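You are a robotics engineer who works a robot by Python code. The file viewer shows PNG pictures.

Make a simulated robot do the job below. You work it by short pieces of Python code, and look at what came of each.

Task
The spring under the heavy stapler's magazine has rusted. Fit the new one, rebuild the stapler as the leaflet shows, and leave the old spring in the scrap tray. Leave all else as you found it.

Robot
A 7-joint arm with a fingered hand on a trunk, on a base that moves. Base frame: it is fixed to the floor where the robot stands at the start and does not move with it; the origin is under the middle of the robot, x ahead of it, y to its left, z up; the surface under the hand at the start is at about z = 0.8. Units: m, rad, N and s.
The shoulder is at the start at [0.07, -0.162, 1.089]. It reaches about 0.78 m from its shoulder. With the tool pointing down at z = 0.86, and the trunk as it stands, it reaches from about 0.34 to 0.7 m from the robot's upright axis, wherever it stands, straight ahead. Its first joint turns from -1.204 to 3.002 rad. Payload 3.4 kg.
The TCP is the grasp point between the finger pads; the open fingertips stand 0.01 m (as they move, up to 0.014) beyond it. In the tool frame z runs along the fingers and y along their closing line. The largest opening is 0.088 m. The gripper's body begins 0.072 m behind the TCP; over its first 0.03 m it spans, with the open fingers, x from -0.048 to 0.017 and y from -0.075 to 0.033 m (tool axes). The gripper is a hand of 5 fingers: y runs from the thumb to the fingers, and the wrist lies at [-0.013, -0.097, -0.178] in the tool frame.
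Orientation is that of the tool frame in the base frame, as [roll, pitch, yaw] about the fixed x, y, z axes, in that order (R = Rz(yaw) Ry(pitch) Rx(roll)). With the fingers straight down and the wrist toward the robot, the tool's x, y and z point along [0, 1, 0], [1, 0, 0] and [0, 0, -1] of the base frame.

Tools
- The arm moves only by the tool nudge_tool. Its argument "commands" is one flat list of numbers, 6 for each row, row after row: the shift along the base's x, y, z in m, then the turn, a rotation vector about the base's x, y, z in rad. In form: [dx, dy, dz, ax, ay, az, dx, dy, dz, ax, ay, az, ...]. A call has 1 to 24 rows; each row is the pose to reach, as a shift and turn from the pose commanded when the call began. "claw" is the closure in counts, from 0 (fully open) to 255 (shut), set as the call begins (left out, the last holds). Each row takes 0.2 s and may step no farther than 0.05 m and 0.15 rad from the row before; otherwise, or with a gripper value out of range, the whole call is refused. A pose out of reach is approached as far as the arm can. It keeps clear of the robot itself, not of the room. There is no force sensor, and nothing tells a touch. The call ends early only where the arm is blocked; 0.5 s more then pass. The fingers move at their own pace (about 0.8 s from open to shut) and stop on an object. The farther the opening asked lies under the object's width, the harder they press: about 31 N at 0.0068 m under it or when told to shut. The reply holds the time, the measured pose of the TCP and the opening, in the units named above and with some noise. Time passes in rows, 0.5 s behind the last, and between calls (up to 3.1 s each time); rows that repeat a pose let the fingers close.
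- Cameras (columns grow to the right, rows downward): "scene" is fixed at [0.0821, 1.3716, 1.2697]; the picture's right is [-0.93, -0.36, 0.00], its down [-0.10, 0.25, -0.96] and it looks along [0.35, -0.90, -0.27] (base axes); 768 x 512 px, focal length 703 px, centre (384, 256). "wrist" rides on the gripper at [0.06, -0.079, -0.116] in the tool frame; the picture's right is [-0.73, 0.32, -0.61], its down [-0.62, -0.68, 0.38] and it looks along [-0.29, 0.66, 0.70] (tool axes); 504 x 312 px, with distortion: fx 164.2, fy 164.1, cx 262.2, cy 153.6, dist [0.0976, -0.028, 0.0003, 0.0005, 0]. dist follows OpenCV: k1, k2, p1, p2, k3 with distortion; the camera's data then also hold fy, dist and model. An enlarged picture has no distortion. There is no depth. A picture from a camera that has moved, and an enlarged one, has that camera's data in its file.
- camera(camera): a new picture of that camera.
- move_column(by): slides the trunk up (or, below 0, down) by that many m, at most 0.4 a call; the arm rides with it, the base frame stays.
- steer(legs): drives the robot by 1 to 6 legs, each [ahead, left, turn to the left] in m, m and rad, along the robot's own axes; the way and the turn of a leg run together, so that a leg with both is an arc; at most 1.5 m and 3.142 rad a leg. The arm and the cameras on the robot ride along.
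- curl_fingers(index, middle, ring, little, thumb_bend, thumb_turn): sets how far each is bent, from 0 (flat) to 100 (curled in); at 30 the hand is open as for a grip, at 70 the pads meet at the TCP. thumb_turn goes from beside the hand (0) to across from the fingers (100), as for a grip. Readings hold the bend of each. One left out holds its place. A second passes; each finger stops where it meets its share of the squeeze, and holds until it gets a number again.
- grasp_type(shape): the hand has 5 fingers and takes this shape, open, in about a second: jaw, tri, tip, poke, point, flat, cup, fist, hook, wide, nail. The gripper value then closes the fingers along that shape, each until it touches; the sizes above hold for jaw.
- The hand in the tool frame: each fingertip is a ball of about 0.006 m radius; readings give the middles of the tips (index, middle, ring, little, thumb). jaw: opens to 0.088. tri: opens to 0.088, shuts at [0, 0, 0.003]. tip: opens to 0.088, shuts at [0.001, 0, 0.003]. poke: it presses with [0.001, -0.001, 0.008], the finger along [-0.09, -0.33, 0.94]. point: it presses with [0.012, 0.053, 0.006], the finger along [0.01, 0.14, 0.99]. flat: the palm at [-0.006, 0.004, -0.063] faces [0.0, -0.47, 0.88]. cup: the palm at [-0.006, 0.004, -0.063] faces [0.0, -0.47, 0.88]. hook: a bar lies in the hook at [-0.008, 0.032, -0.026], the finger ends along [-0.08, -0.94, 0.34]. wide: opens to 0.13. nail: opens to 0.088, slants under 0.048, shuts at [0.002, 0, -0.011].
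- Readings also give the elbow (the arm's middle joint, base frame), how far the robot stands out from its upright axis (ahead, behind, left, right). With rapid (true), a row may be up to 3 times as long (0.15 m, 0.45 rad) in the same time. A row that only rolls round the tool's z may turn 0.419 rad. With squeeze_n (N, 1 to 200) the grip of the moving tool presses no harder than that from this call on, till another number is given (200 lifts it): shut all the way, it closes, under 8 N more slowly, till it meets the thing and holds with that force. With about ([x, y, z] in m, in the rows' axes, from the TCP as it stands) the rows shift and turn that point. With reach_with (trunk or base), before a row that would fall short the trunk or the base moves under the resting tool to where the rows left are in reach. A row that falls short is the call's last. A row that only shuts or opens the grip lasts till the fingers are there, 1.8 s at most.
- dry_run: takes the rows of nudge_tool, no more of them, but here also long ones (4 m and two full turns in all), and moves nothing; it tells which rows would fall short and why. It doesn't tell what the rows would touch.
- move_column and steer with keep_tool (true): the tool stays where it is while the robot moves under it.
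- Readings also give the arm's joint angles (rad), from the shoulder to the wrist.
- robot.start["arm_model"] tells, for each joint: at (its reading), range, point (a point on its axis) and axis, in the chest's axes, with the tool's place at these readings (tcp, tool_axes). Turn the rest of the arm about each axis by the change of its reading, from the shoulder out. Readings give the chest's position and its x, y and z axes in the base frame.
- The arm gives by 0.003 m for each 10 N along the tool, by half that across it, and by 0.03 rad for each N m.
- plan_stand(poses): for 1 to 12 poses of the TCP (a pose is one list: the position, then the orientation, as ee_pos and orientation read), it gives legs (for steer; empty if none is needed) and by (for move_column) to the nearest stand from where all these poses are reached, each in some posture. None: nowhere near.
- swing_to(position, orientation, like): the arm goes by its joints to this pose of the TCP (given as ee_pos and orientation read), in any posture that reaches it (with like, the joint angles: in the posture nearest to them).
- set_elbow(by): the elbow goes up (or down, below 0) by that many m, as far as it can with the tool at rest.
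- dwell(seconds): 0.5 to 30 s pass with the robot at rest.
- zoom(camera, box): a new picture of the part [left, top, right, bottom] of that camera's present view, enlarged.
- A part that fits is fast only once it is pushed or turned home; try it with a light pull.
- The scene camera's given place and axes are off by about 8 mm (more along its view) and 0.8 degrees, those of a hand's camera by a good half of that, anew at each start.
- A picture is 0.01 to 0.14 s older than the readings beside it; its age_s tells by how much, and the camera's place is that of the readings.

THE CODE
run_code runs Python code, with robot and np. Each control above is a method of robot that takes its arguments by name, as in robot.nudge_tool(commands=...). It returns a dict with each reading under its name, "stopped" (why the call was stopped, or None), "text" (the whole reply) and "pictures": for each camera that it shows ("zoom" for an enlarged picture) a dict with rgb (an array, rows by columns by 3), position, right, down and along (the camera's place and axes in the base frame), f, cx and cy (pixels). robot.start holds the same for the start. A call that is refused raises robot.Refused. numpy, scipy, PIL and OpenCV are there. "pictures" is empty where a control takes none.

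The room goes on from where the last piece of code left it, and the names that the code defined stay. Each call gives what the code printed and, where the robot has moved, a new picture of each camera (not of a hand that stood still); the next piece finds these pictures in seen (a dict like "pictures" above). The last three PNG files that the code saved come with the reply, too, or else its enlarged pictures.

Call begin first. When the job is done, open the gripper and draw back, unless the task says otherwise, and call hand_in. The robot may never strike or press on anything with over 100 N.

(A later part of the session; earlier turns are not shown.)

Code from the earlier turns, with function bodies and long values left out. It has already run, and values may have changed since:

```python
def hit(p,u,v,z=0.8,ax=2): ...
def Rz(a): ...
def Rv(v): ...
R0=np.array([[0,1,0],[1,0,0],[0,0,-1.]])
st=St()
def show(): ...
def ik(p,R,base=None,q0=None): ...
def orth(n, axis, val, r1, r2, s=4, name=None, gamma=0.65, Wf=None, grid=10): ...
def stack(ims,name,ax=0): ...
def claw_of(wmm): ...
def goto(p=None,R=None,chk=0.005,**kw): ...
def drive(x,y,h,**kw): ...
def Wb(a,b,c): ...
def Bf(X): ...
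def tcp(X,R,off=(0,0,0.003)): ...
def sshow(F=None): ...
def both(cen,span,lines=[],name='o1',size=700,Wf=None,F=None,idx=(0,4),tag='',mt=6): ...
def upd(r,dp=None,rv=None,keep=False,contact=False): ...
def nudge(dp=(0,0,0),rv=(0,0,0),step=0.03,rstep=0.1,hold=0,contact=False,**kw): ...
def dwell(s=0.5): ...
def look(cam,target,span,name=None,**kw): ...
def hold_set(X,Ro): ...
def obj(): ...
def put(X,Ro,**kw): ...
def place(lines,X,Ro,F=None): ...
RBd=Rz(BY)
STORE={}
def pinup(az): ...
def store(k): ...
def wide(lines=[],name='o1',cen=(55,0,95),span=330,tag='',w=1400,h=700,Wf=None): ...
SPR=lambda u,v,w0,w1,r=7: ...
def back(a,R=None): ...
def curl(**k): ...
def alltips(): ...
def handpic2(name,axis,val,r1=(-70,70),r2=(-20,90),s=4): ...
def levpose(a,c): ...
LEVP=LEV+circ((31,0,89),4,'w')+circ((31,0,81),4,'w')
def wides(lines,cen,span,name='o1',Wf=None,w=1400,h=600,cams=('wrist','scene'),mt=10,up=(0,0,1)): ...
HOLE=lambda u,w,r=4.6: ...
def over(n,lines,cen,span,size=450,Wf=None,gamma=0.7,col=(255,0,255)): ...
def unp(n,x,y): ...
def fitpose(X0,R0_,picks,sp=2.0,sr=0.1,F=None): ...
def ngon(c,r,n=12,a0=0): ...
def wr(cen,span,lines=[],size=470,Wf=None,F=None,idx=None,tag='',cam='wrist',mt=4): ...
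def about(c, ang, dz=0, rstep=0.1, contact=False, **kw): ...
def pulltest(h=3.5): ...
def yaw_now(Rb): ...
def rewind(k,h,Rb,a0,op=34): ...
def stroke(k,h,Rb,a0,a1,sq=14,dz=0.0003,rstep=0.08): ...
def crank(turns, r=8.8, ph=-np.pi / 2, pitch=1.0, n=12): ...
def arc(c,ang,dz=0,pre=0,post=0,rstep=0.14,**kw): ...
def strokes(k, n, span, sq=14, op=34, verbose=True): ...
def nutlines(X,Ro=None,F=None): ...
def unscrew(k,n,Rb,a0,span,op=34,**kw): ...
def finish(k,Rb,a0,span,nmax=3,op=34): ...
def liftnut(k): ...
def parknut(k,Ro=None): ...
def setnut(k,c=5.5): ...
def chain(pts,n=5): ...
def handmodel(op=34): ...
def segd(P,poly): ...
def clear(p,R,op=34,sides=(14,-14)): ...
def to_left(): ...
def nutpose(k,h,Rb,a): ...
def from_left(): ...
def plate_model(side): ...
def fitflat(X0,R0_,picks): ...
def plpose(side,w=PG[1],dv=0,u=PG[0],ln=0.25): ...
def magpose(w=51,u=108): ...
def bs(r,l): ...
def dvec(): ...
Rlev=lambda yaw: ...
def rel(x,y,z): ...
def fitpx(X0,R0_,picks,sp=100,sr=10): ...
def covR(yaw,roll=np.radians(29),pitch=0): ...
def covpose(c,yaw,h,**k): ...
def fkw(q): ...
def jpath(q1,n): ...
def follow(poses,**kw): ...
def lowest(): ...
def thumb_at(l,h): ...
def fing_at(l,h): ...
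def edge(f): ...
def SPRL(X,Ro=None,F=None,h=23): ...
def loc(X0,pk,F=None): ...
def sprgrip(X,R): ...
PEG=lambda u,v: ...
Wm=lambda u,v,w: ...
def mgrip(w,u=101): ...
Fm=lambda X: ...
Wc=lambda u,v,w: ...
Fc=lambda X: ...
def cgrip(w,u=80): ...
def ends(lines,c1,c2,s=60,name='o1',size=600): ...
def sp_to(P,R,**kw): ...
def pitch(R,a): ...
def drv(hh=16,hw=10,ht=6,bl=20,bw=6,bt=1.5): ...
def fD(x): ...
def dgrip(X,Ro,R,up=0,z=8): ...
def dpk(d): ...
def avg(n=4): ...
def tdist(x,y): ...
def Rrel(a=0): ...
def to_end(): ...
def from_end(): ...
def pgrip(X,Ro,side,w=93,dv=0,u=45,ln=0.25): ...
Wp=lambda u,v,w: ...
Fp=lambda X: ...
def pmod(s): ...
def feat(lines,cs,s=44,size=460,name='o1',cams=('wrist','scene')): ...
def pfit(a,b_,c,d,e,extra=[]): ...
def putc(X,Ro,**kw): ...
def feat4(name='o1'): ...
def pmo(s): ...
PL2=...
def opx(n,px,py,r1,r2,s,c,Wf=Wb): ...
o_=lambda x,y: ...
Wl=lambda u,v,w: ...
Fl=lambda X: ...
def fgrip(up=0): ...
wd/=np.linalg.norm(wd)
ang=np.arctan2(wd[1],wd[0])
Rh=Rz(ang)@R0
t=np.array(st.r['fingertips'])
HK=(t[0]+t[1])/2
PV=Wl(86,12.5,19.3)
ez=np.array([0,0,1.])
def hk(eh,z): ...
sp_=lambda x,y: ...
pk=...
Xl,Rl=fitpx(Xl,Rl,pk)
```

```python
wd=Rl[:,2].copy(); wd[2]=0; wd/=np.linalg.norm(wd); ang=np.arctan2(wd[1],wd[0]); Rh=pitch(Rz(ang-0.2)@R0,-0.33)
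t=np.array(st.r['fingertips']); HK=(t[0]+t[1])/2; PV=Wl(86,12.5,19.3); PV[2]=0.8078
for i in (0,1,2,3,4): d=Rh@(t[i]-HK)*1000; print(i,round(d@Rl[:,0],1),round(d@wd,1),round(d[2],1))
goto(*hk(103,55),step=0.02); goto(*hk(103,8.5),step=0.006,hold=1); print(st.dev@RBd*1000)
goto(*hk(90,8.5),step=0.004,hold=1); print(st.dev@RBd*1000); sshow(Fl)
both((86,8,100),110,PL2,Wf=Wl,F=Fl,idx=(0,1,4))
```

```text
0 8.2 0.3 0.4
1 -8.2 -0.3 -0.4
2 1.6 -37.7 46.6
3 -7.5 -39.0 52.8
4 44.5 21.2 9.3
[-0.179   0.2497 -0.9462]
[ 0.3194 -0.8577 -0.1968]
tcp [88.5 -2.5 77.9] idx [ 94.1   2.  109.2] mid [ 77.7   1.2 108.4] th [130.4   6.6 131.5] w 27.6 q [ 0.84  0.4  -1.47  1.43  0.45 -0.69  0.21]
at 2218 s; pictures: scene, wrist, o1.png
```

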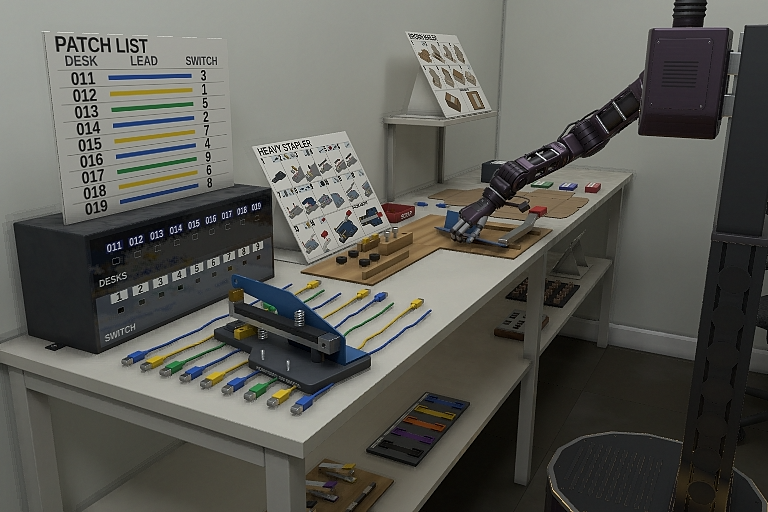

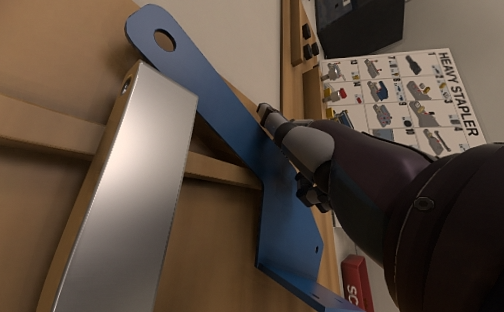

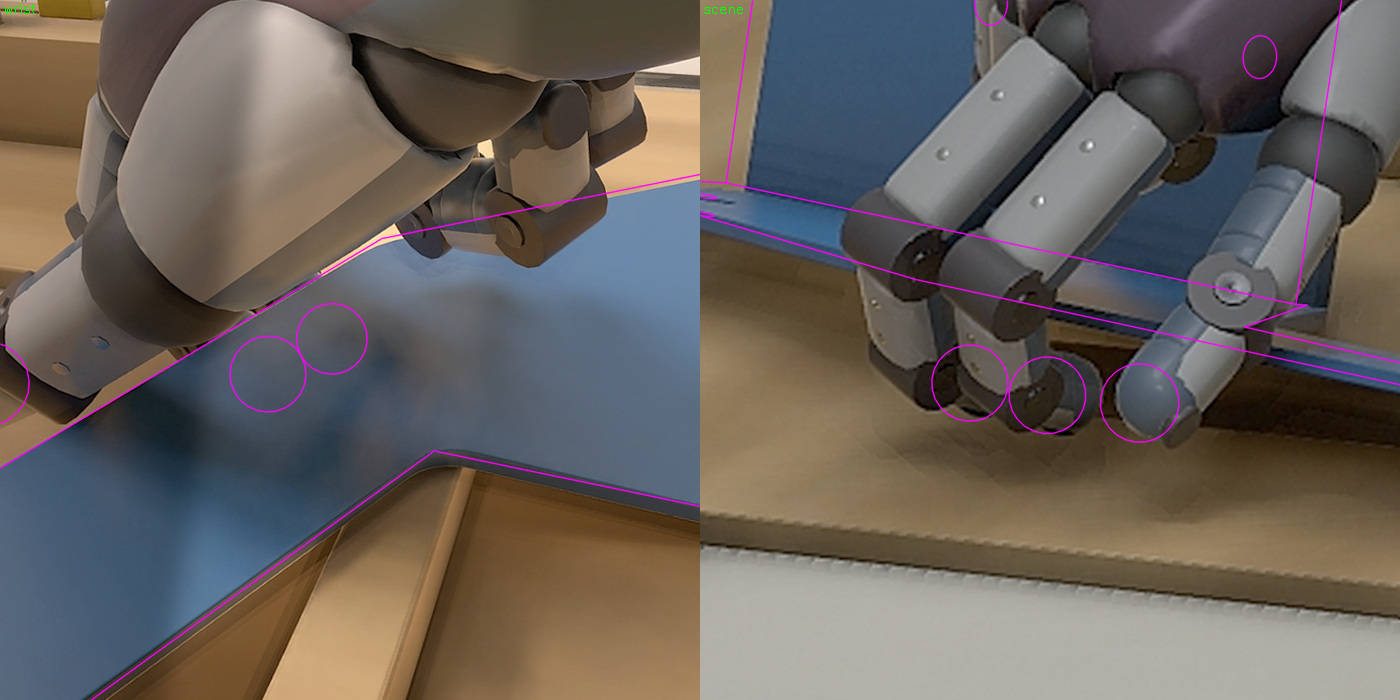

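```python
goto(*hk(105,9),step=0.005); goto(*hk(105,75),step=0.02)
def rep():
    t=np.array(st.r['fingertips'])
    print([(round(float(d@Rl[:,0]),1),round(float(d@wd),1),round(float(d[2]),1)) for d in [Rh@(x-HK)*1000 for x in t]],st.r['bend'])
curl(thumb_bend=0,thumb_turn=0); rep()
c=tuple(Bf(st.p+st.R@np.array([0,0.015,-0.03])))
a=[wr(c,150,[],size=600,Wf=Wb,F=Bf,idx=(0,1,2,3,4),mt=6),wr(c,150,[],size=600,Wf=Wb,F=Bf,idx=(0,1,2,3,4),cam='scene',mt=6)]
curl(thumb_bend=0,thumb_turn=0); rep()
stack(a,'o1',1)
```

```text
[(8.2, 0.3, 0.4), (-8.2, -0.3, -0.4), (1.6, -37.7, 46.6), (-7.7, -39.7, 53.3), (110.3, -25.0, 21.2)] [59.0, 53.0, 100.0, 100.0, 33.0, 5.0]
[(8.2, 0.3, 0.4), (-8.2, -0.3, -0.4), (1.6, -37.7, 46.6), (-7.7, -39.7, 53.3), (116.8, -45.2, 30.6)] [59.0, 53.0, 100.0, 100.0, 2.0, 0.0]
at 2223 s; pictures: scene, wrist, o1.png
```

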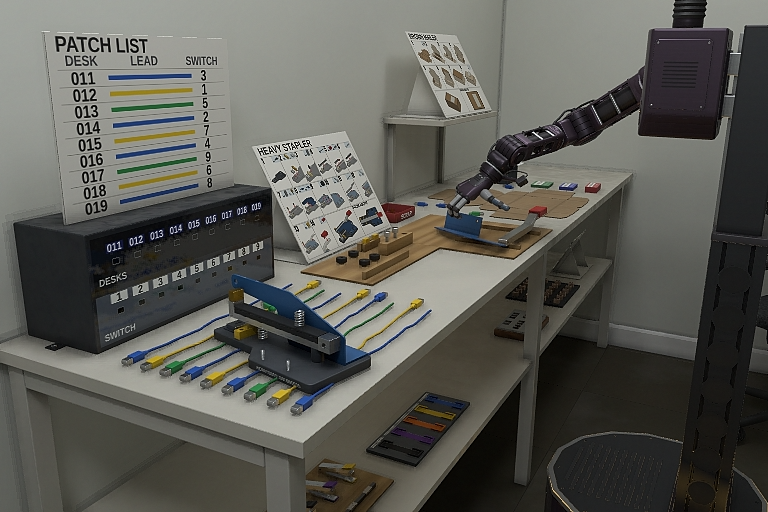

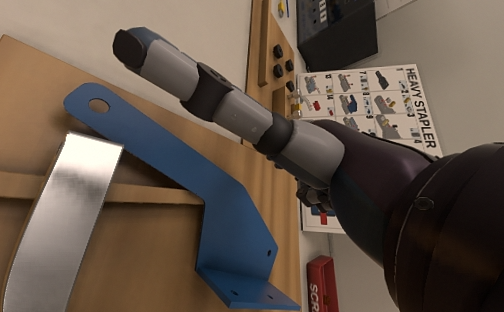

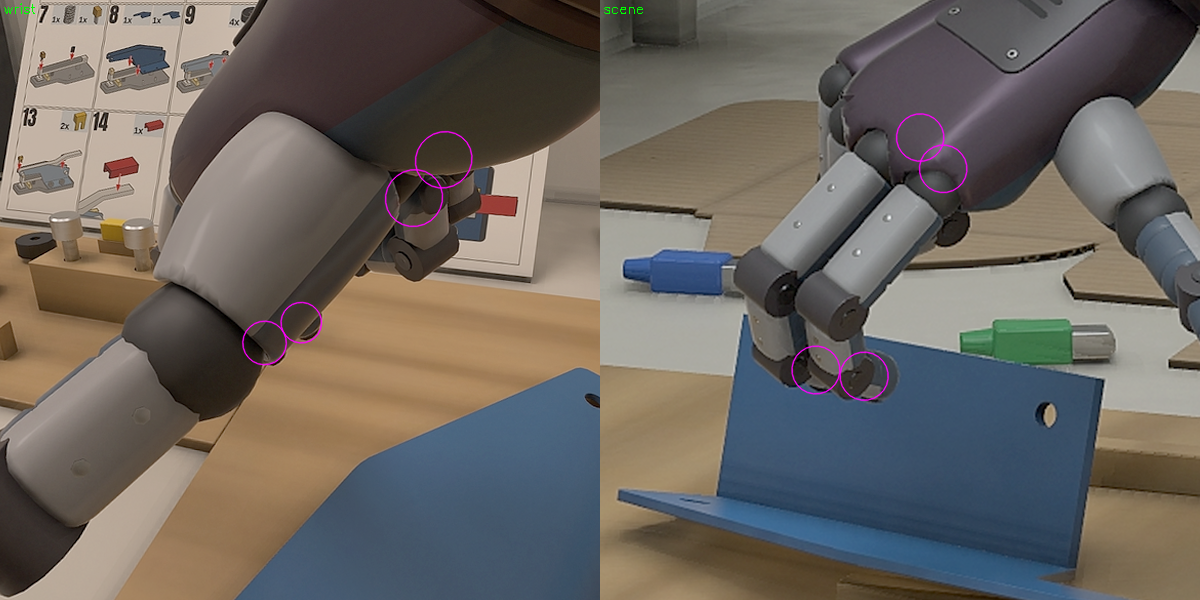

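```python
goto(*hk(103,30),step=0.015); goto(*hk(103,8.5),step=0.005,hold=1); print(st.dev@RBd*1000)
goto(*hk(78,8.5),step=0.004,hold=1); print(st.dev@RBd*1000)
def arcpt(th,r=79):
    th=np.radians(th); return r*np.cos(th)+6*np.sin(th), r*np.sin(th)-6*np.cos(th)
def follow_pts(P):
    rows=[]; 
    for eh,z in P: rows+=list(hk(eh,z)[0]-st.p)+[0,0,0]
    rows+=rows[-6:]
    return upd(robot.nudge_tool(commands=[float(x) for x in rows]),np.array(rows[-6:-3]),np.zeros(3))
follow_pts([arcpt(t_) for t_ in np.arange(12,46,2.0)]); print(st.dev@RBd*1000); rep()
def tipped(th):
    R_=Rv(-Rl[:,0]*np.radians(th-12.5)); P=Wl(10,12.5,19.3); return P+R_@(Xl-P),R_@Rl
X,Ro=tipped(44); print((RBd.T@Ro).round(2))
wides(place(PL2,X,Ro,Bf),(-120,-220,45),330,Wf=Wb,h=650)
```

```text
[-0.238  0.182  0.122]
[-0.39    0.7259 -0.3509]
[0.0953 0.7901 0.5237]
[(8.2, 0.3, 0.4), (-8.2, -0.3, -0.4), (1.6, -37.7, 46.6), (-8.4, -40.4, 52.7), (116.8, -45.2, 30.6)] [59.0, 52.0, 100.0, 100.0, 2.0, 0.0]
[[-0.95 -0.23  0.23]
 [ 0.32 -0.65  0.68]
 [-0.01  0.72  0.69]]
at 2230 s; pictures: scene, wrist, o1.png
```

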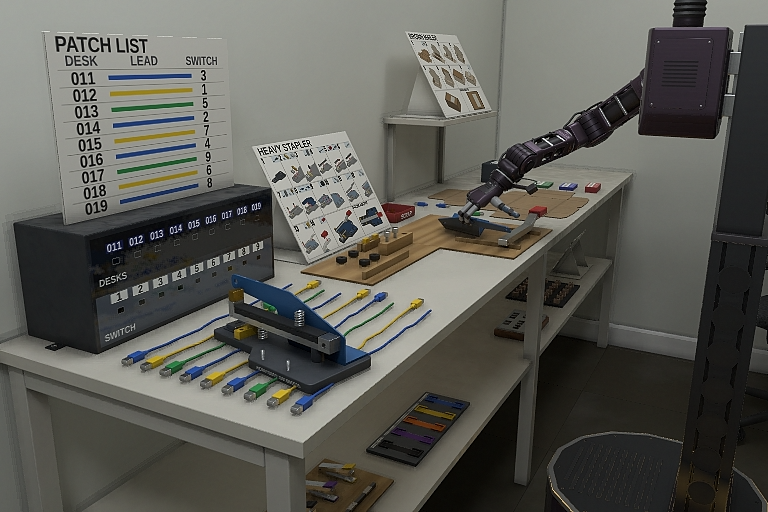

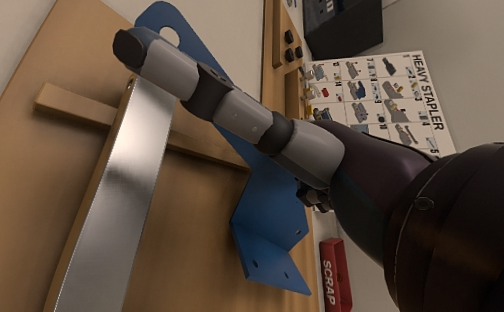

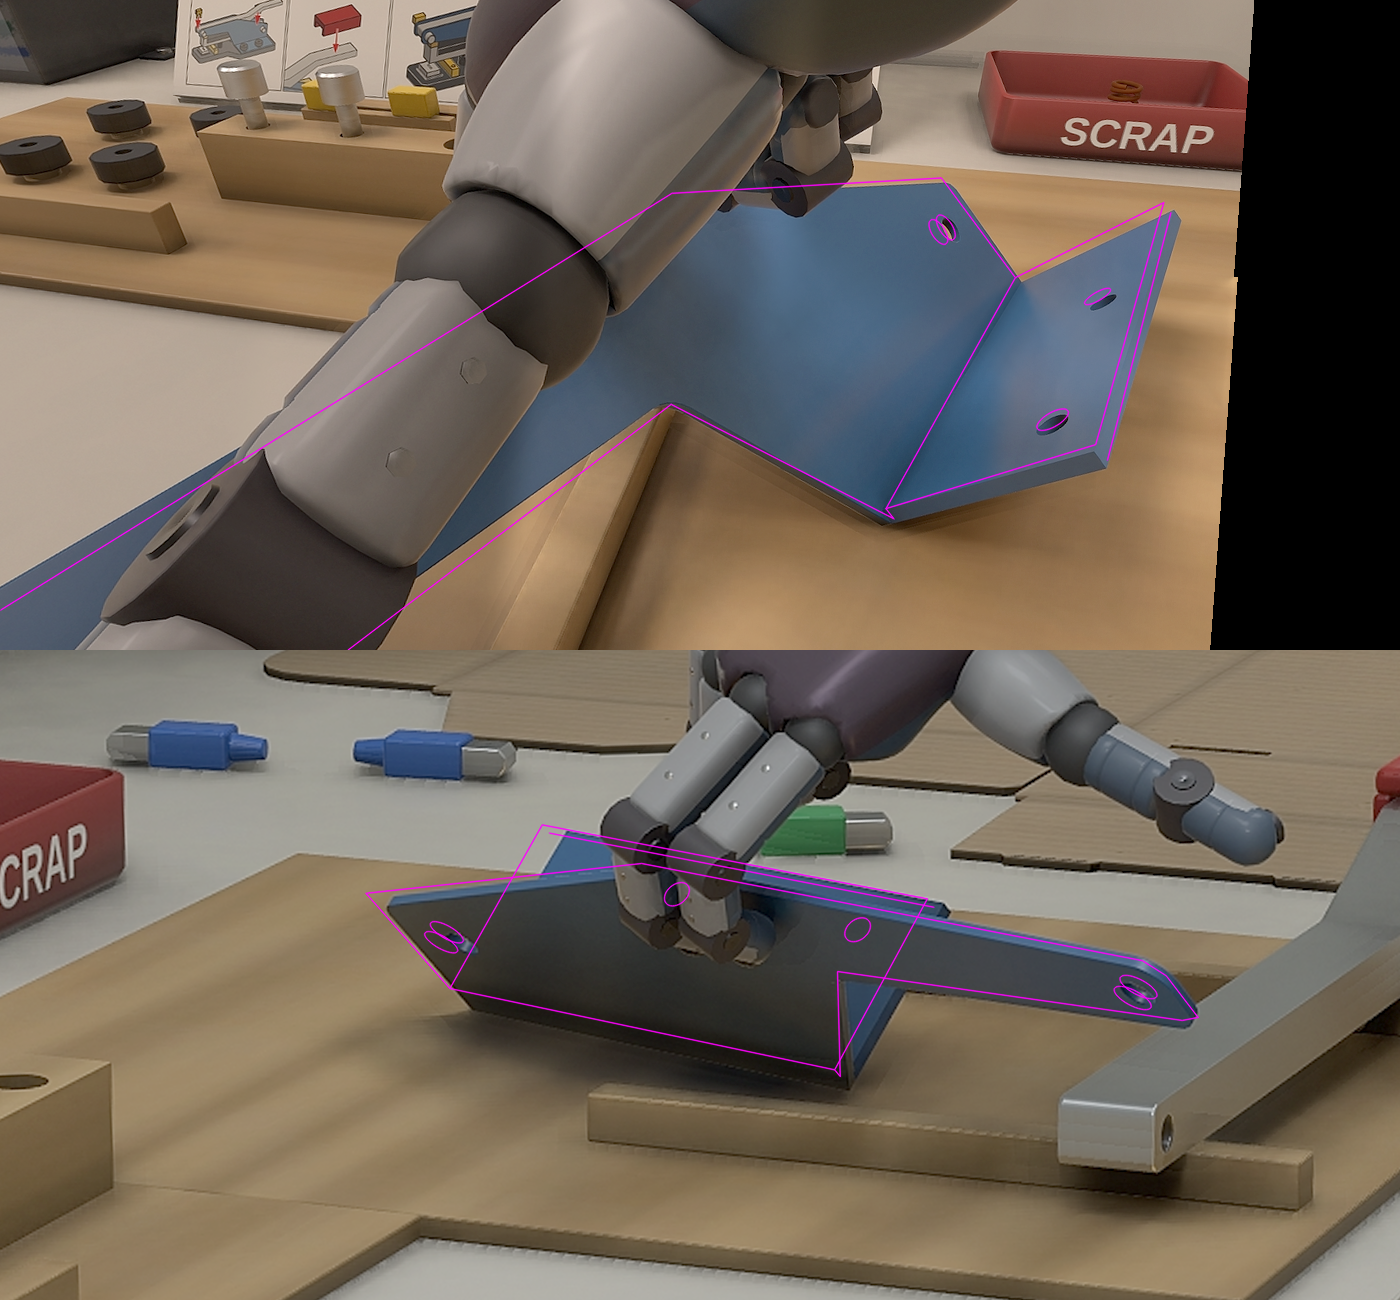

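```python
follow_pts([arcpt(t_,77) for t_ in np.arange(46,80,1.6)]); print(st.dev@RBd*1000); dwell(1.0); rep()
X,Ro=tipped(90)
wides(place(PL2,X,Ro,Bf),(-120,-250,55),330,Wf=Wb,h=650)
```

```text
[0.1832 0.8383 0.5226]
[(8.2, 0.3, 0.4), (-8.2, -0.3, -0.4), (1.6, -37.7, 46.6), (-8.4, -40.4, 52.7), (116.8, -45.2, 30.6)] [59.0, 52.0, 100.0, 100.0, 1.0, 0.0]
at 2236 s; pictures: scene, wrist, o1.png
```

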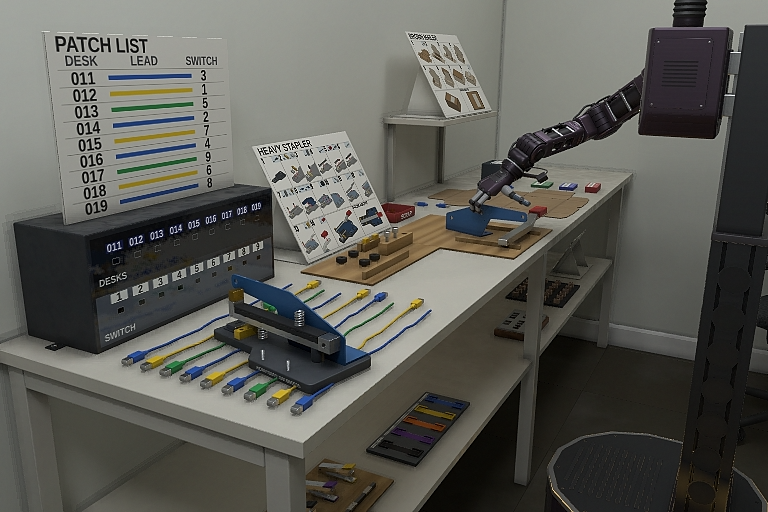

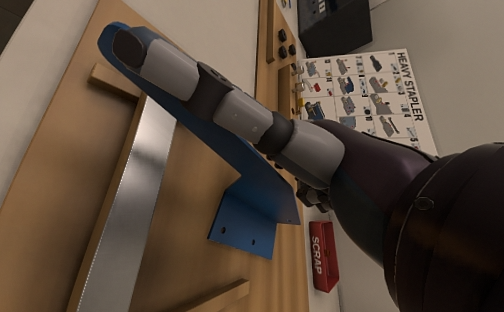

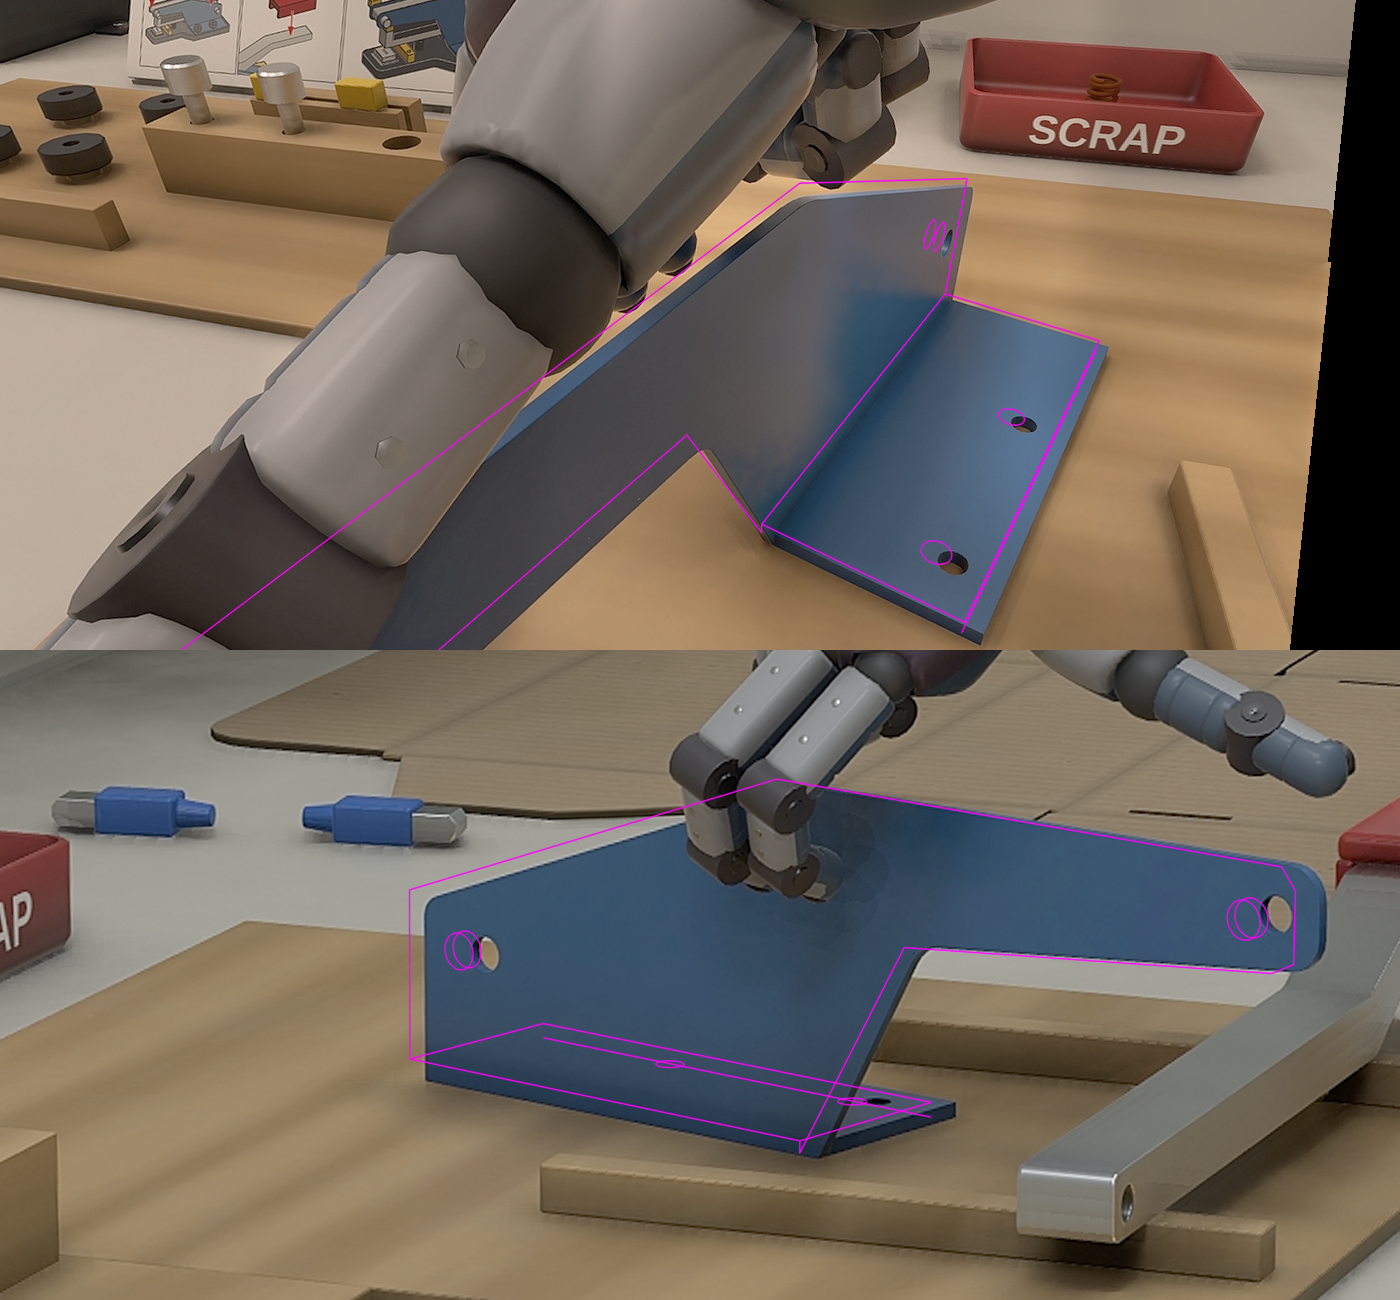

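```python
nudge(wd*0.015,step=0.008); nudge(ez*0.075,step=0.02)
upd(robot.grasp_type(shape='tri'),keep=True); nudge(claw=claw_of(18))
Ru=Rz(ang+np.pi/2); X,Ro=tipped(90); P=X+Ro@np.array([10,12.5,19.3])/1000; P[2]=0.8072; Xp=P-Ru@np.array([10,12.5,19.3])/1000
sp_=lambda x,y: (x-10,y)
Xp,Rp_=fitflat(Xp,Ru,[((0,54,23),'wristW',(1024,424)),((58,54,23),'wristW',(953,562)),((-52,66,23),'wristW',(1109,347)),((73,66,23),'wristW',(984,634)),((204,12.5,97),'sceneW',sp_(1276,264)),((-33,12.5,53.8),'sceneW',sp_(484,303))])
print(Bf(Wp(45,14,86)),np.degrees(np.arctan2(Rp_[1,0],Rp_[0,0])))
print('chair',hit(seen['scene'],735,443,0.0))
angp=np.arctan2(-Rp_[1,1],-Rp_[0,1]); print(np.degrees(angp))
for b in [(-0.03,-0.32,-0.135,1.26),(-0.04,-0.42,-0.135,1.28),(-0.04,-0.45,0.2,1.28)]:
    q=np.array([0.97,0.56,-1.29,1.19,1.66,-0.89,-0.97]); print(b)
    for a in (0,20,40,55,70,85):
        q,e,m=ik(Wp(45,14,86)+RBd@np.array([0.06,0,0])*min(a/55,1),Rz(angp+np.radians(a))@R0,b,q); print(a,q.round(2),round(e,2),round(m,2))
```

```text
flat shift [-2.6 -3.3  0. ] deg 0.71 res [-0.1  0.5  0.3  0.6 -0.5  0.4  0.4  0.4 -0.7 -0.3 -0.8  0.4  0. ]
[-113.0428 -282.6717   73.9   ] 153.98587158411277
chair [-0.2697 -1.0841  0.    ]
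63.98587158411276
(-0.03, -0.32, -0.135, 1.26)
0 [ 1.02  0.57 -1.37  1.29  1.6  -0.82 -0.76] 0.0 0.6
20 [ 1.14  0.39 -1.49  0.86  2.   -1.04 -1.4 ] 0.0 0.37
40 [ 1.22  0.07 -1.74  0.2   2.32 -1.38 -1.99] 1.61 0.03
55 [ 1.31  0.03 -2.36  0.24  2.86 -1.41 -2.22] 4.52 0.0
70 [ 1.36  0.03 -2.46  0.36  2.86 -1.41 -2.4 ] 6.02 0.0
85 [ 1.41  0.   -2.57  0.45  2.85 -1.41 -2.58] 7.26 0.0
(-0.04, -0.42, -0.135, 1.28)
0 [ 1.    0.33 -1.38  1.17  1.41 -0.78 -0.57] 0.0 0.64
20 [ 1.1   0.13 -1.43  0.69  1.87 -0.99 -1.31] 0.0 0.42
40 [ 1.18 -0.09 -1.63  0.2   2.18 -1.25 -1.86] 2.8 0.16
55 [ 1.21 -0.11 -1.74  0.2   2.23 -1.34 -2.06] 5.81 0.07
70 [ 1.26 -0.15 -2.17  0.2   2.58 -1.41 -2.27] 7.34 0.0
85 [ 1.32 -0.18 -2.54  0.29  2.86 -1.41 -2.48] 8.63 0.0
(-0.04, -0.45, 0.2, 1.28)
0 [ 0.86  0.72 -1.25  1.47  1.24 -0.72 -0.28] 0.0 0.7
20 [ 0.96  0.62 -1.29  1.16  1.72 -0.87 -1.01] 0.0 0.55
40 [ 1.13  0.4  -1.5   0.65  2.11 -1.13 -1.65] 0.0 0.28
55 [ 1.19  0.19 -1.72  0.2   2.33 -1.38 -2.05] 1.82 0.04
70 [ 1.26  0.15 -2.34  0.25  2.86 -1.41 -2.28] 3.38 0.0
85 [ 1.32  0.15 -2.46  0.37  2.86 -1.41 -2.45] 4.79 0.0
at 2241 s; pictures: scene, wrist
```

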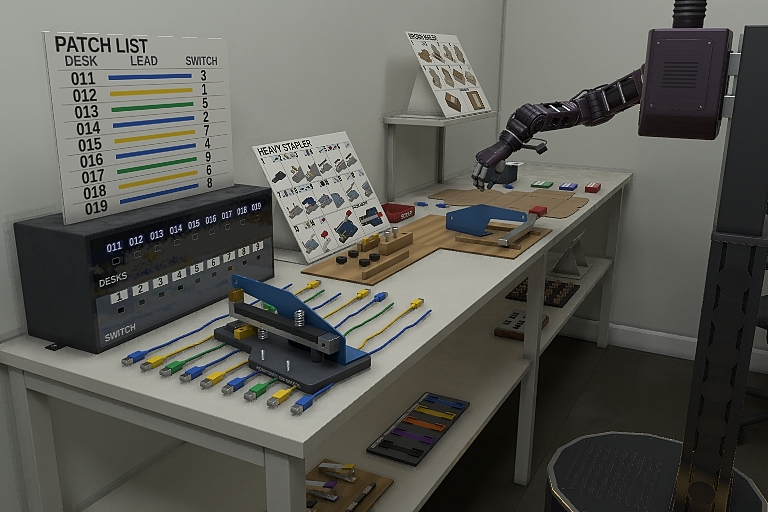

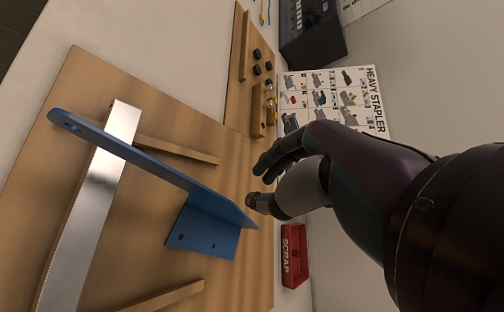

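```python
for b in [(-0.03,-0.32,-0.135,1.26),(-0.02,-0.42,0.1,1.24),(-0.02,-0.48,0.35,1.24)]:
  for pt in (-0.3,-0.55):
    q=np.array([0.9,0.66,-1.3,1.4,1.2,-0.6,-0.5]); o=[]
    for a in (0,20,40,55,70,85):
        q,e,m=ik(Wp(45,14,86)+RBd@np.array([0.03,0,0])*min(a/55,1),pitch(Rz(angp+np.radians(a))@R0,pt),b,q); o.append((a,round(float(m if e<0.1 else -e),2),round(float(q[3]),2),round(float(q[5]),2)))
    print(b,pt,o)
for b in [(-0.03,-0.32,-0.135,1.28),(0.04,-0.1,-0.135,1.30),(0.06,0.0,-0.135,1.32)]:
    q=np.array([0.87,0.59,-1.3,1.5,0.13,-0.98,1.32]); o=[]
    for a in (85,70,55,40):
        Ro=Rz(np.radians(a))@Rp_; X=Wp(45,14,86)+RBd@np.array([0.03,0,0])-Ro@np.array([45,14,86])/1000
        q,e,m=ik(*pgrip(X,Ro,1,86,u=45,ln=0.23),b,q); o.append((a,round(float(m if e<0.1 else -e),2),round(float(q[3]),2),round(float(q[5]),2)))
    print(b,o)
X,Ro=STORE['lever']['rest']; print(np.round(place(LEVP,X,Ro,Bf)[0]).tolist() if isinstance(LEVP[0][0],(tuple,list,np.ndarray)) else LEVP)
```

```text
(-0.03, -0.32, -0.135, 1.26) -0.3 [(0, 0.71, 1.55, -0.71), (20, 0.62, 1.32, -0.8), (40, 0.41, 1.0, -1.0), (55, 0.19, 0.62, -1.23), (70, -1.0, 0.3, -1.41), (85, -3.05, 0.44, -1.41)]
(-0.03, -0.32, -0.135, 1.26) -0.55 [(0, 0.71, 1.69, -0.7), (20, 0.78, 1.51, -0.63), (40, 0.54, 1.22, -0.87), (55, 0.33, 0.91, -1.08), (70, 0.07, 0.49, -1.34), (85, -2.19, 0.43, -1.41)]
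(-0.02, -0.42, 0.1, 1.24) -0.3 [(0, 0.61, 1.81, -0.81), (20, 0.7, 1.65, -0.72), (40, 0.57, 1.42, -0.85), (55, 0.41, 1.2, -1.0), (70, 0.26, 1.0, -1.16), (85, 0.07, 0.75, -1.34)]
(-0.02, -0.42, 0.1, 1.24) -0.55 [(0, 0.51, 1.91, -0.9), (20, 0.72, 1.79, -0.6), (40, 0.73, 1.59, -0.68), (55, 0.53, 1.38, -0.88), (70, 0.36, 1.17, -1.06), (85, 0.17, 0.92, -1.25)]
(-0.02, -0.48, 0.35, 1.24) -0.3 [(0, 0.56, 1.93, -0.85), (20, 0.73, 1.79, -0.66), (40, 0.66, 1.59, -0.76), (55, 0.51, 1.4, -0.91), (70, 0.37, 1.23, -1.05), (85, 0.22, 1.05, -1.2)]
(-0.02, -0.48, 0.35, 1.24) -0.55 [(0, 0.4, 2.0, -1.02), (20, 0.6, 1.91, -0.64), (40, 0.77, 1.74, -0.5), (55, 0.66, 1.56, -0.76), (70, 0.46, 1.39, -0.95), (85, 0.29, 1.19, -1.13)]
(-0.03, -0.32, -0.135, 1.28) [(85, 0.24, 1.46, -1.17), (70, 0.15, 1.32, -1.26), (55, 0.04, 1.12, -1.36), (40, -1.96, 0.8, -1.41)]
(0.04, -0.1, -0.135, 1.3) [(85, 0.41, 1.63, -1.0), (70, 0.36, 1.6, -1.05), (55, 0.3, 1.51, -1.12), (40, 0.22, 1.37, -1.19)]
(0.06, 0.0, -0.135, 1.32) [(85, 0.75, 1.4, -0.66), (70, 0.47, 1.41, -0.94), (55, 0.43, 1.36, -0.98), (40, 0.38, 1.24, -1.03)]
[[-224.0, -179.0, 19.0], [-224.0, -179.0, 35.0], [-224.0, -370.0, 35.0], [-224.0, -419.0, 52.0], [-224.0, -497.0, 52.0], [-224.0, -497.0, 42.0], [-224.0, -421.0, 42.0], [-224.0, -373.0, 19.0], [-224.0, -179.0, 19.0]]
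at 2241 s; pictures: none, as the robot has not moved
```

```python
goto(Wp(45,14,165),pitch(Rz(angp)@R0,-0.2))
drive(-0.02,-0.42,0.1,keep_tool=True); show()
Rt=pitch(Rz(angp)@R0,-0.4)
def g2(w): return tcp(Wp(45,14,w),Rt,(0,-0.0002,0.0025)),Rt
goto(*g2(135)); 
both((45,14,105),110,PL2,Wf=Wp,F=Fp,idx=(0,1,4),name='o2')
goto(*g2(84),step=0.007,hold=1); sshow(Fp); print(st.dev@Rp_*1000)
both((45,14,92),90,PL2,Wf=Wp,F=Fp,idx=(0,1,4))
```

```text
t 2244.2 p [ 0.4953 -0.4539  0.9525] rpy [-3.138, 0.197, 2.686] w 0.0152 q [ 1.129  0.808 -1.431  1.857  0.998 -0.846  0.056] base [-0.0177, -0.4186, 0.102] chest z 1.2598
tcp [46.6 13.1 86.2] idx [51.8 -2.1 81. ] mid [38.2 -0.6 87. ] th [45.2 28.  83.5] w 15.2 q [ 0.91  0.74 -1.45  1.8   0.49 -0.77  0.2 ]
[ 1.3248 -1.4269 -0.2534]
at 2247 s; pictures: scene, wrist, o2.png, o1.png
```

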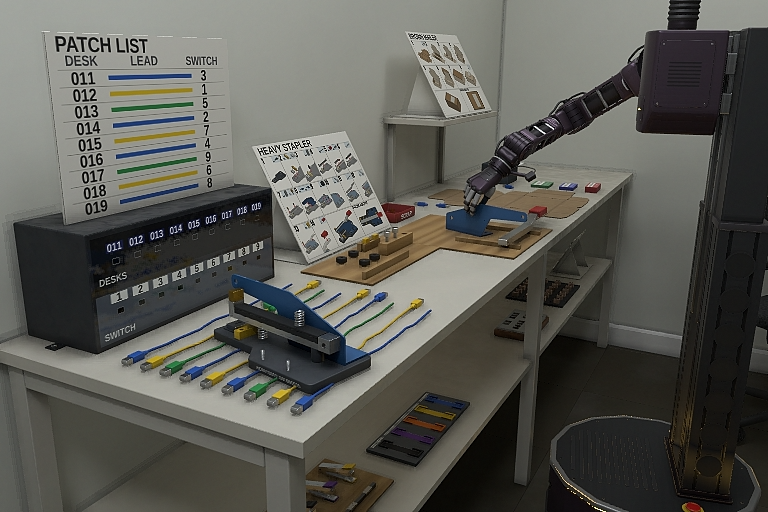

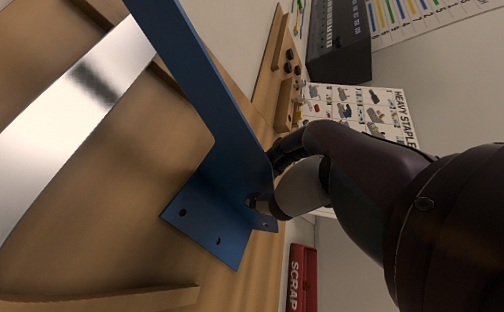

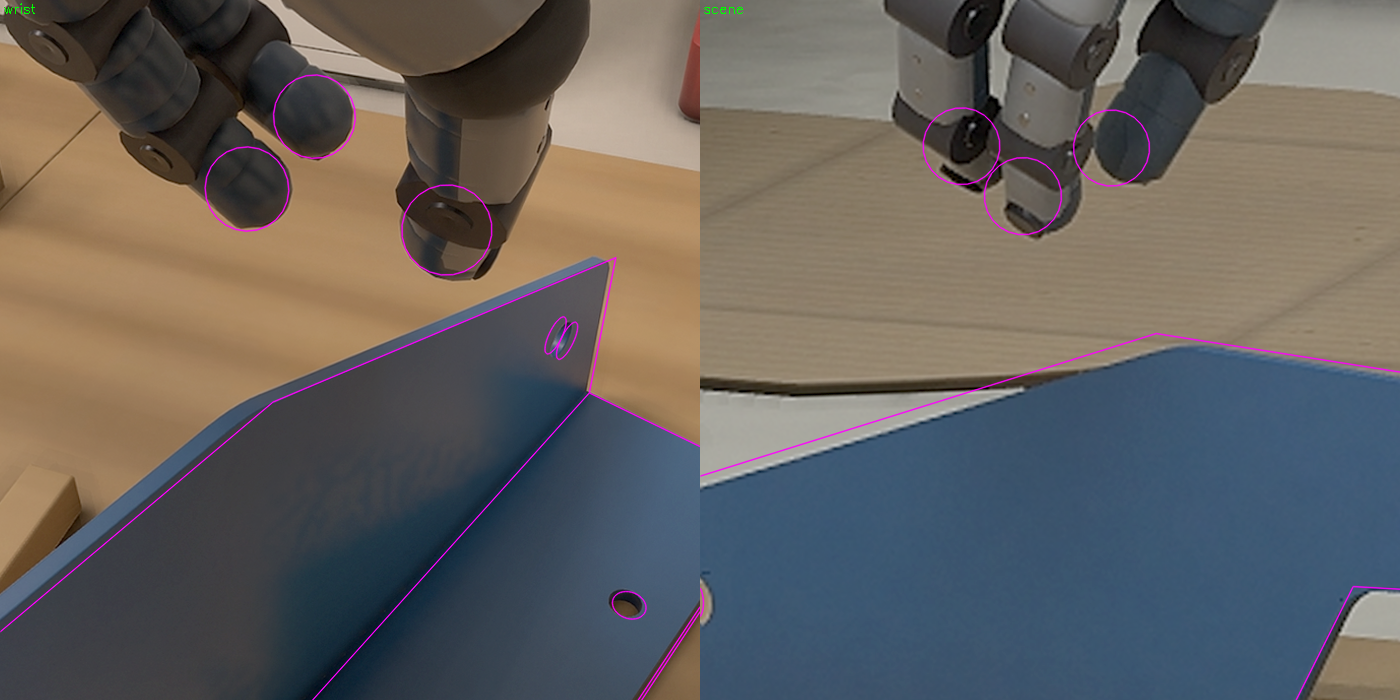

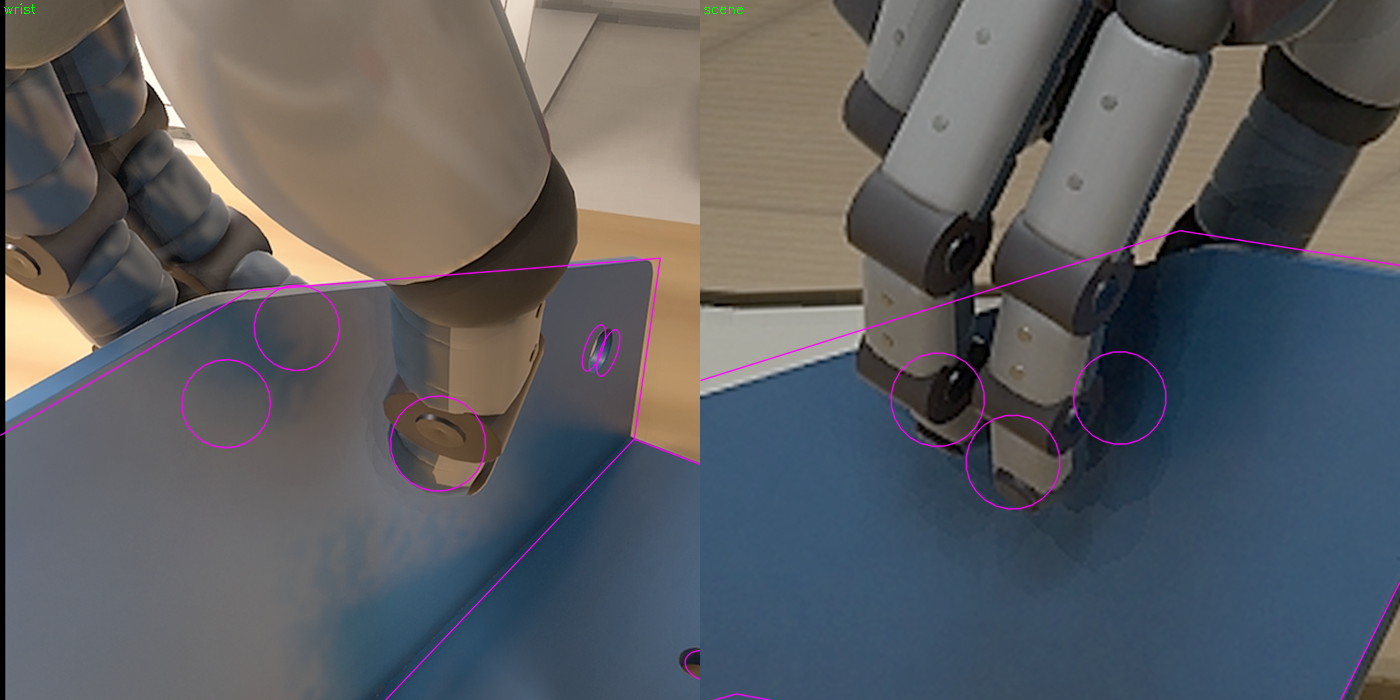

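```python
nudge(claw=claw_of(8),hold=2); nudge(claw=255,squeeze_n=26,hold=4); sshow(Fp); alltips()
hold_set(Xp,Rp_)
nudge((0,0,0.004),step=0.001,hold=1)
G0=Wp(45,14,84)
def turned(a,da,up):
    Ro=Rz(np.radians(a))@Rp_; return G0+RBd@np.array([da,0,up])/1000-Ro@np.array([45,14,84])/1000,Ro
put(*turned(35,20,4),step=0.003,rstep=0.04,hold=1); sshow(Bf)
X,Ro=obj()
wides(place(PL2,X,Ro,Bf),(-120,-290,55),330,Wf=Wb,h=650)
```

```text
tcp [46.6 13.1 86.2] idx [52.8  8.3 79.7] mid [38.9  9.7 87.3] th [47.4 18.2 85. ] w 0.0 q [ 0.91  0.74 -1.45  1.8   0.49 -0.77  0.2 ]
[[8.2, 4.8, 3.6], [-7.6, 3.4, 2.0], [-21.7, -6.4, -53.4], [-31.4, -5.9, -59.2], [1.2, -5.1, 0.8]] [70.0, 71.0, 100.0, 100.0, 69.0, 100.0]
tcp [ -94.8 -282.6   78.2] idx [-101.7 -280.3   72.1] mid [ -88.3 -276.6   78.2] th [ -93.1 -287.    76.2] w 0.0 q [ 1.22  0.73 -1.78  1.51  1.78 -0.44 -1.26]
at 2256 s; pictures: scene, wrist, o1.png
```

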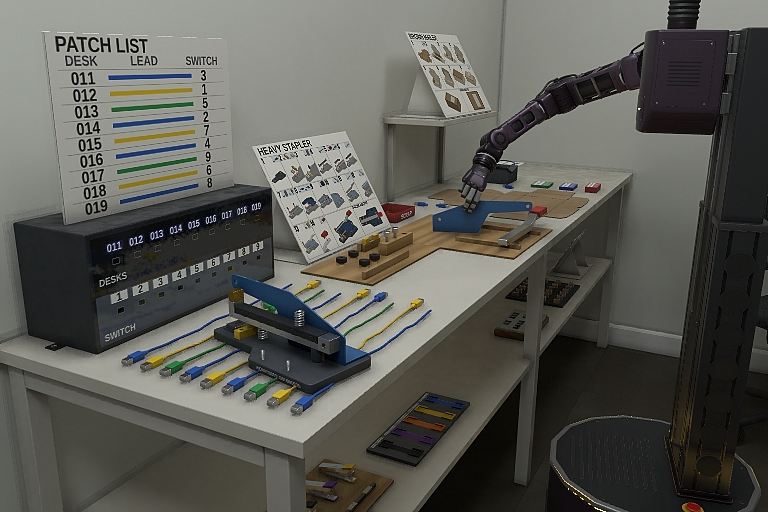

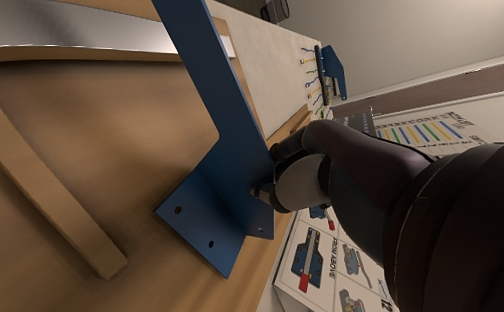

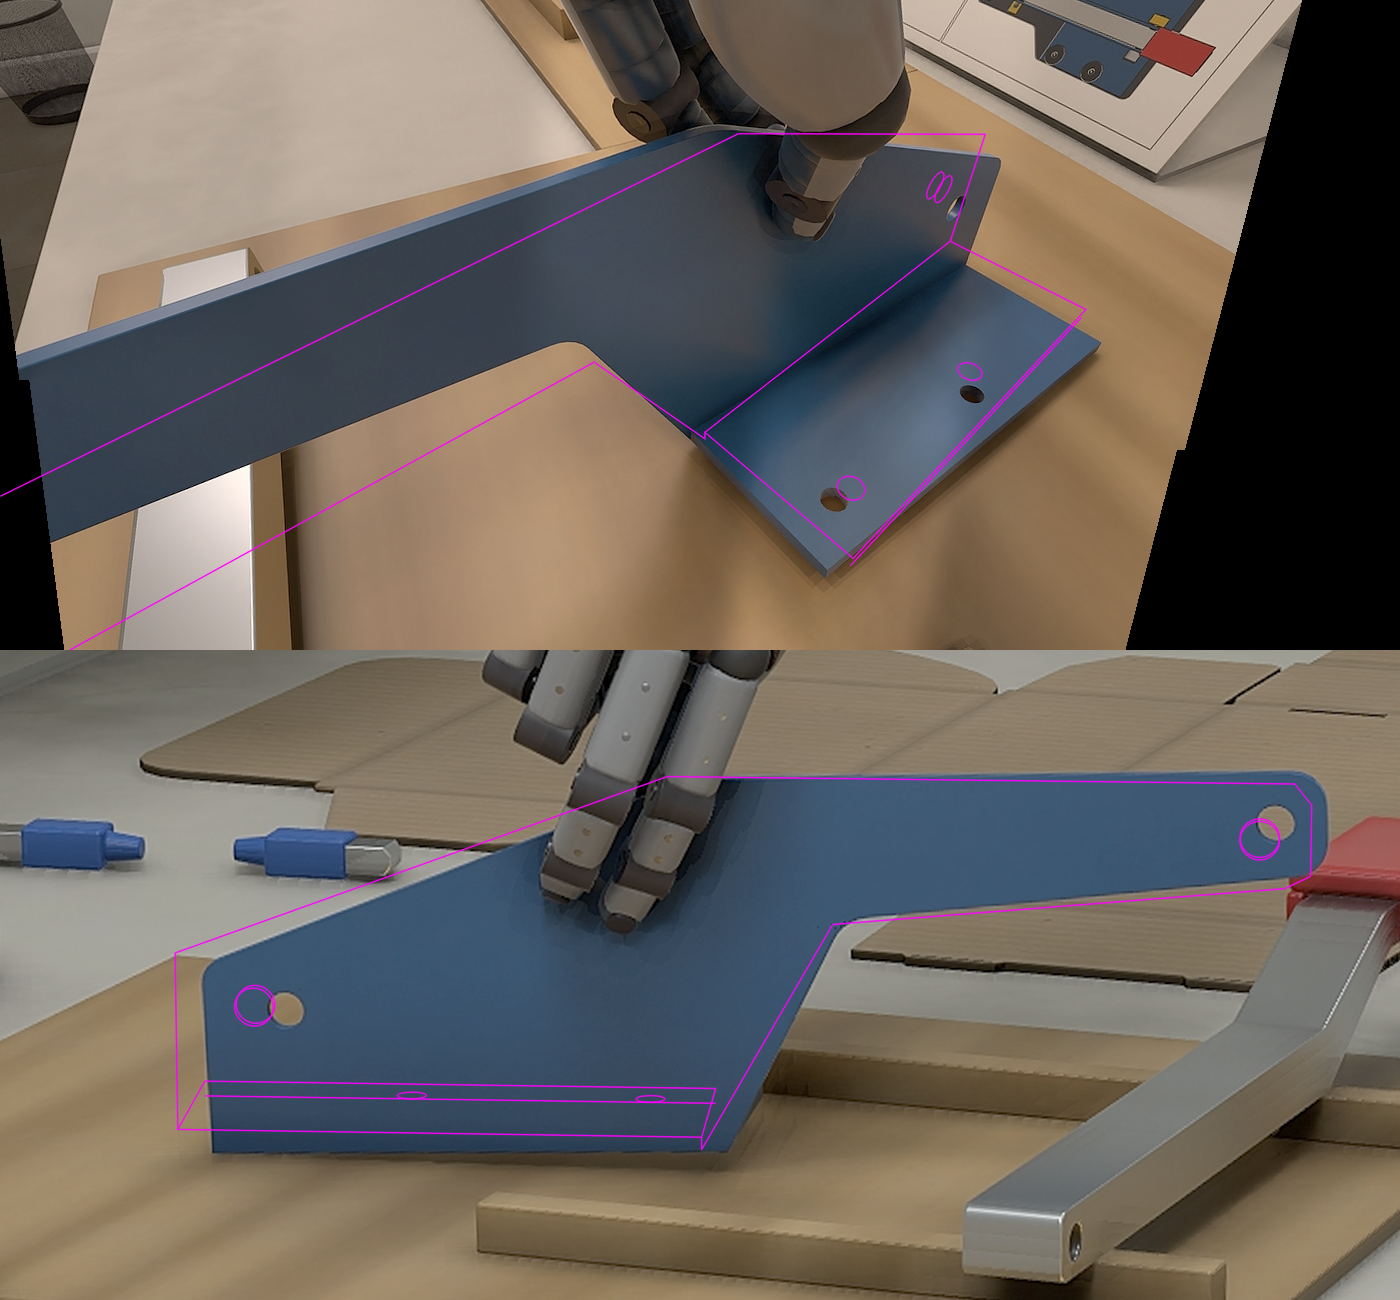

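```python
put(*turned(72,32,4),step=0.003,rstep=0.04,hold=1); sshow(Bf)
put(*turned(68,32,-0.3),step=0.001,rstep=0.02,hold=2); print(st.dev@RBd*1000)
nudge(claw=claw_of(8),hold=2); nudge(claw=claw_of(18),hold=2)
X,Ro=turned(65,32,0)
nudge((0,0,0.035),step=0.007); nudge((0,0,0.02),hold=1)
wides(place(PL2,X,Ro,Bf),(-100,-300,55),330,Wf=Wb,h=650)
```

```text
tcp [ -83.6 -283.5   77.6] idx [ -89.3 -285.6   72.1] mid [ -82.1 -274.8   77.6] th [ -79.6 -285.7   75.4] w 0.0 q [ 1.14  0.53 -1.52  0.98  2.15 -1.15 -2.24]
[ 0.6322  0.3321 -0.1092]
at 2266 s; pictures: scene, wrist, o1.png
```

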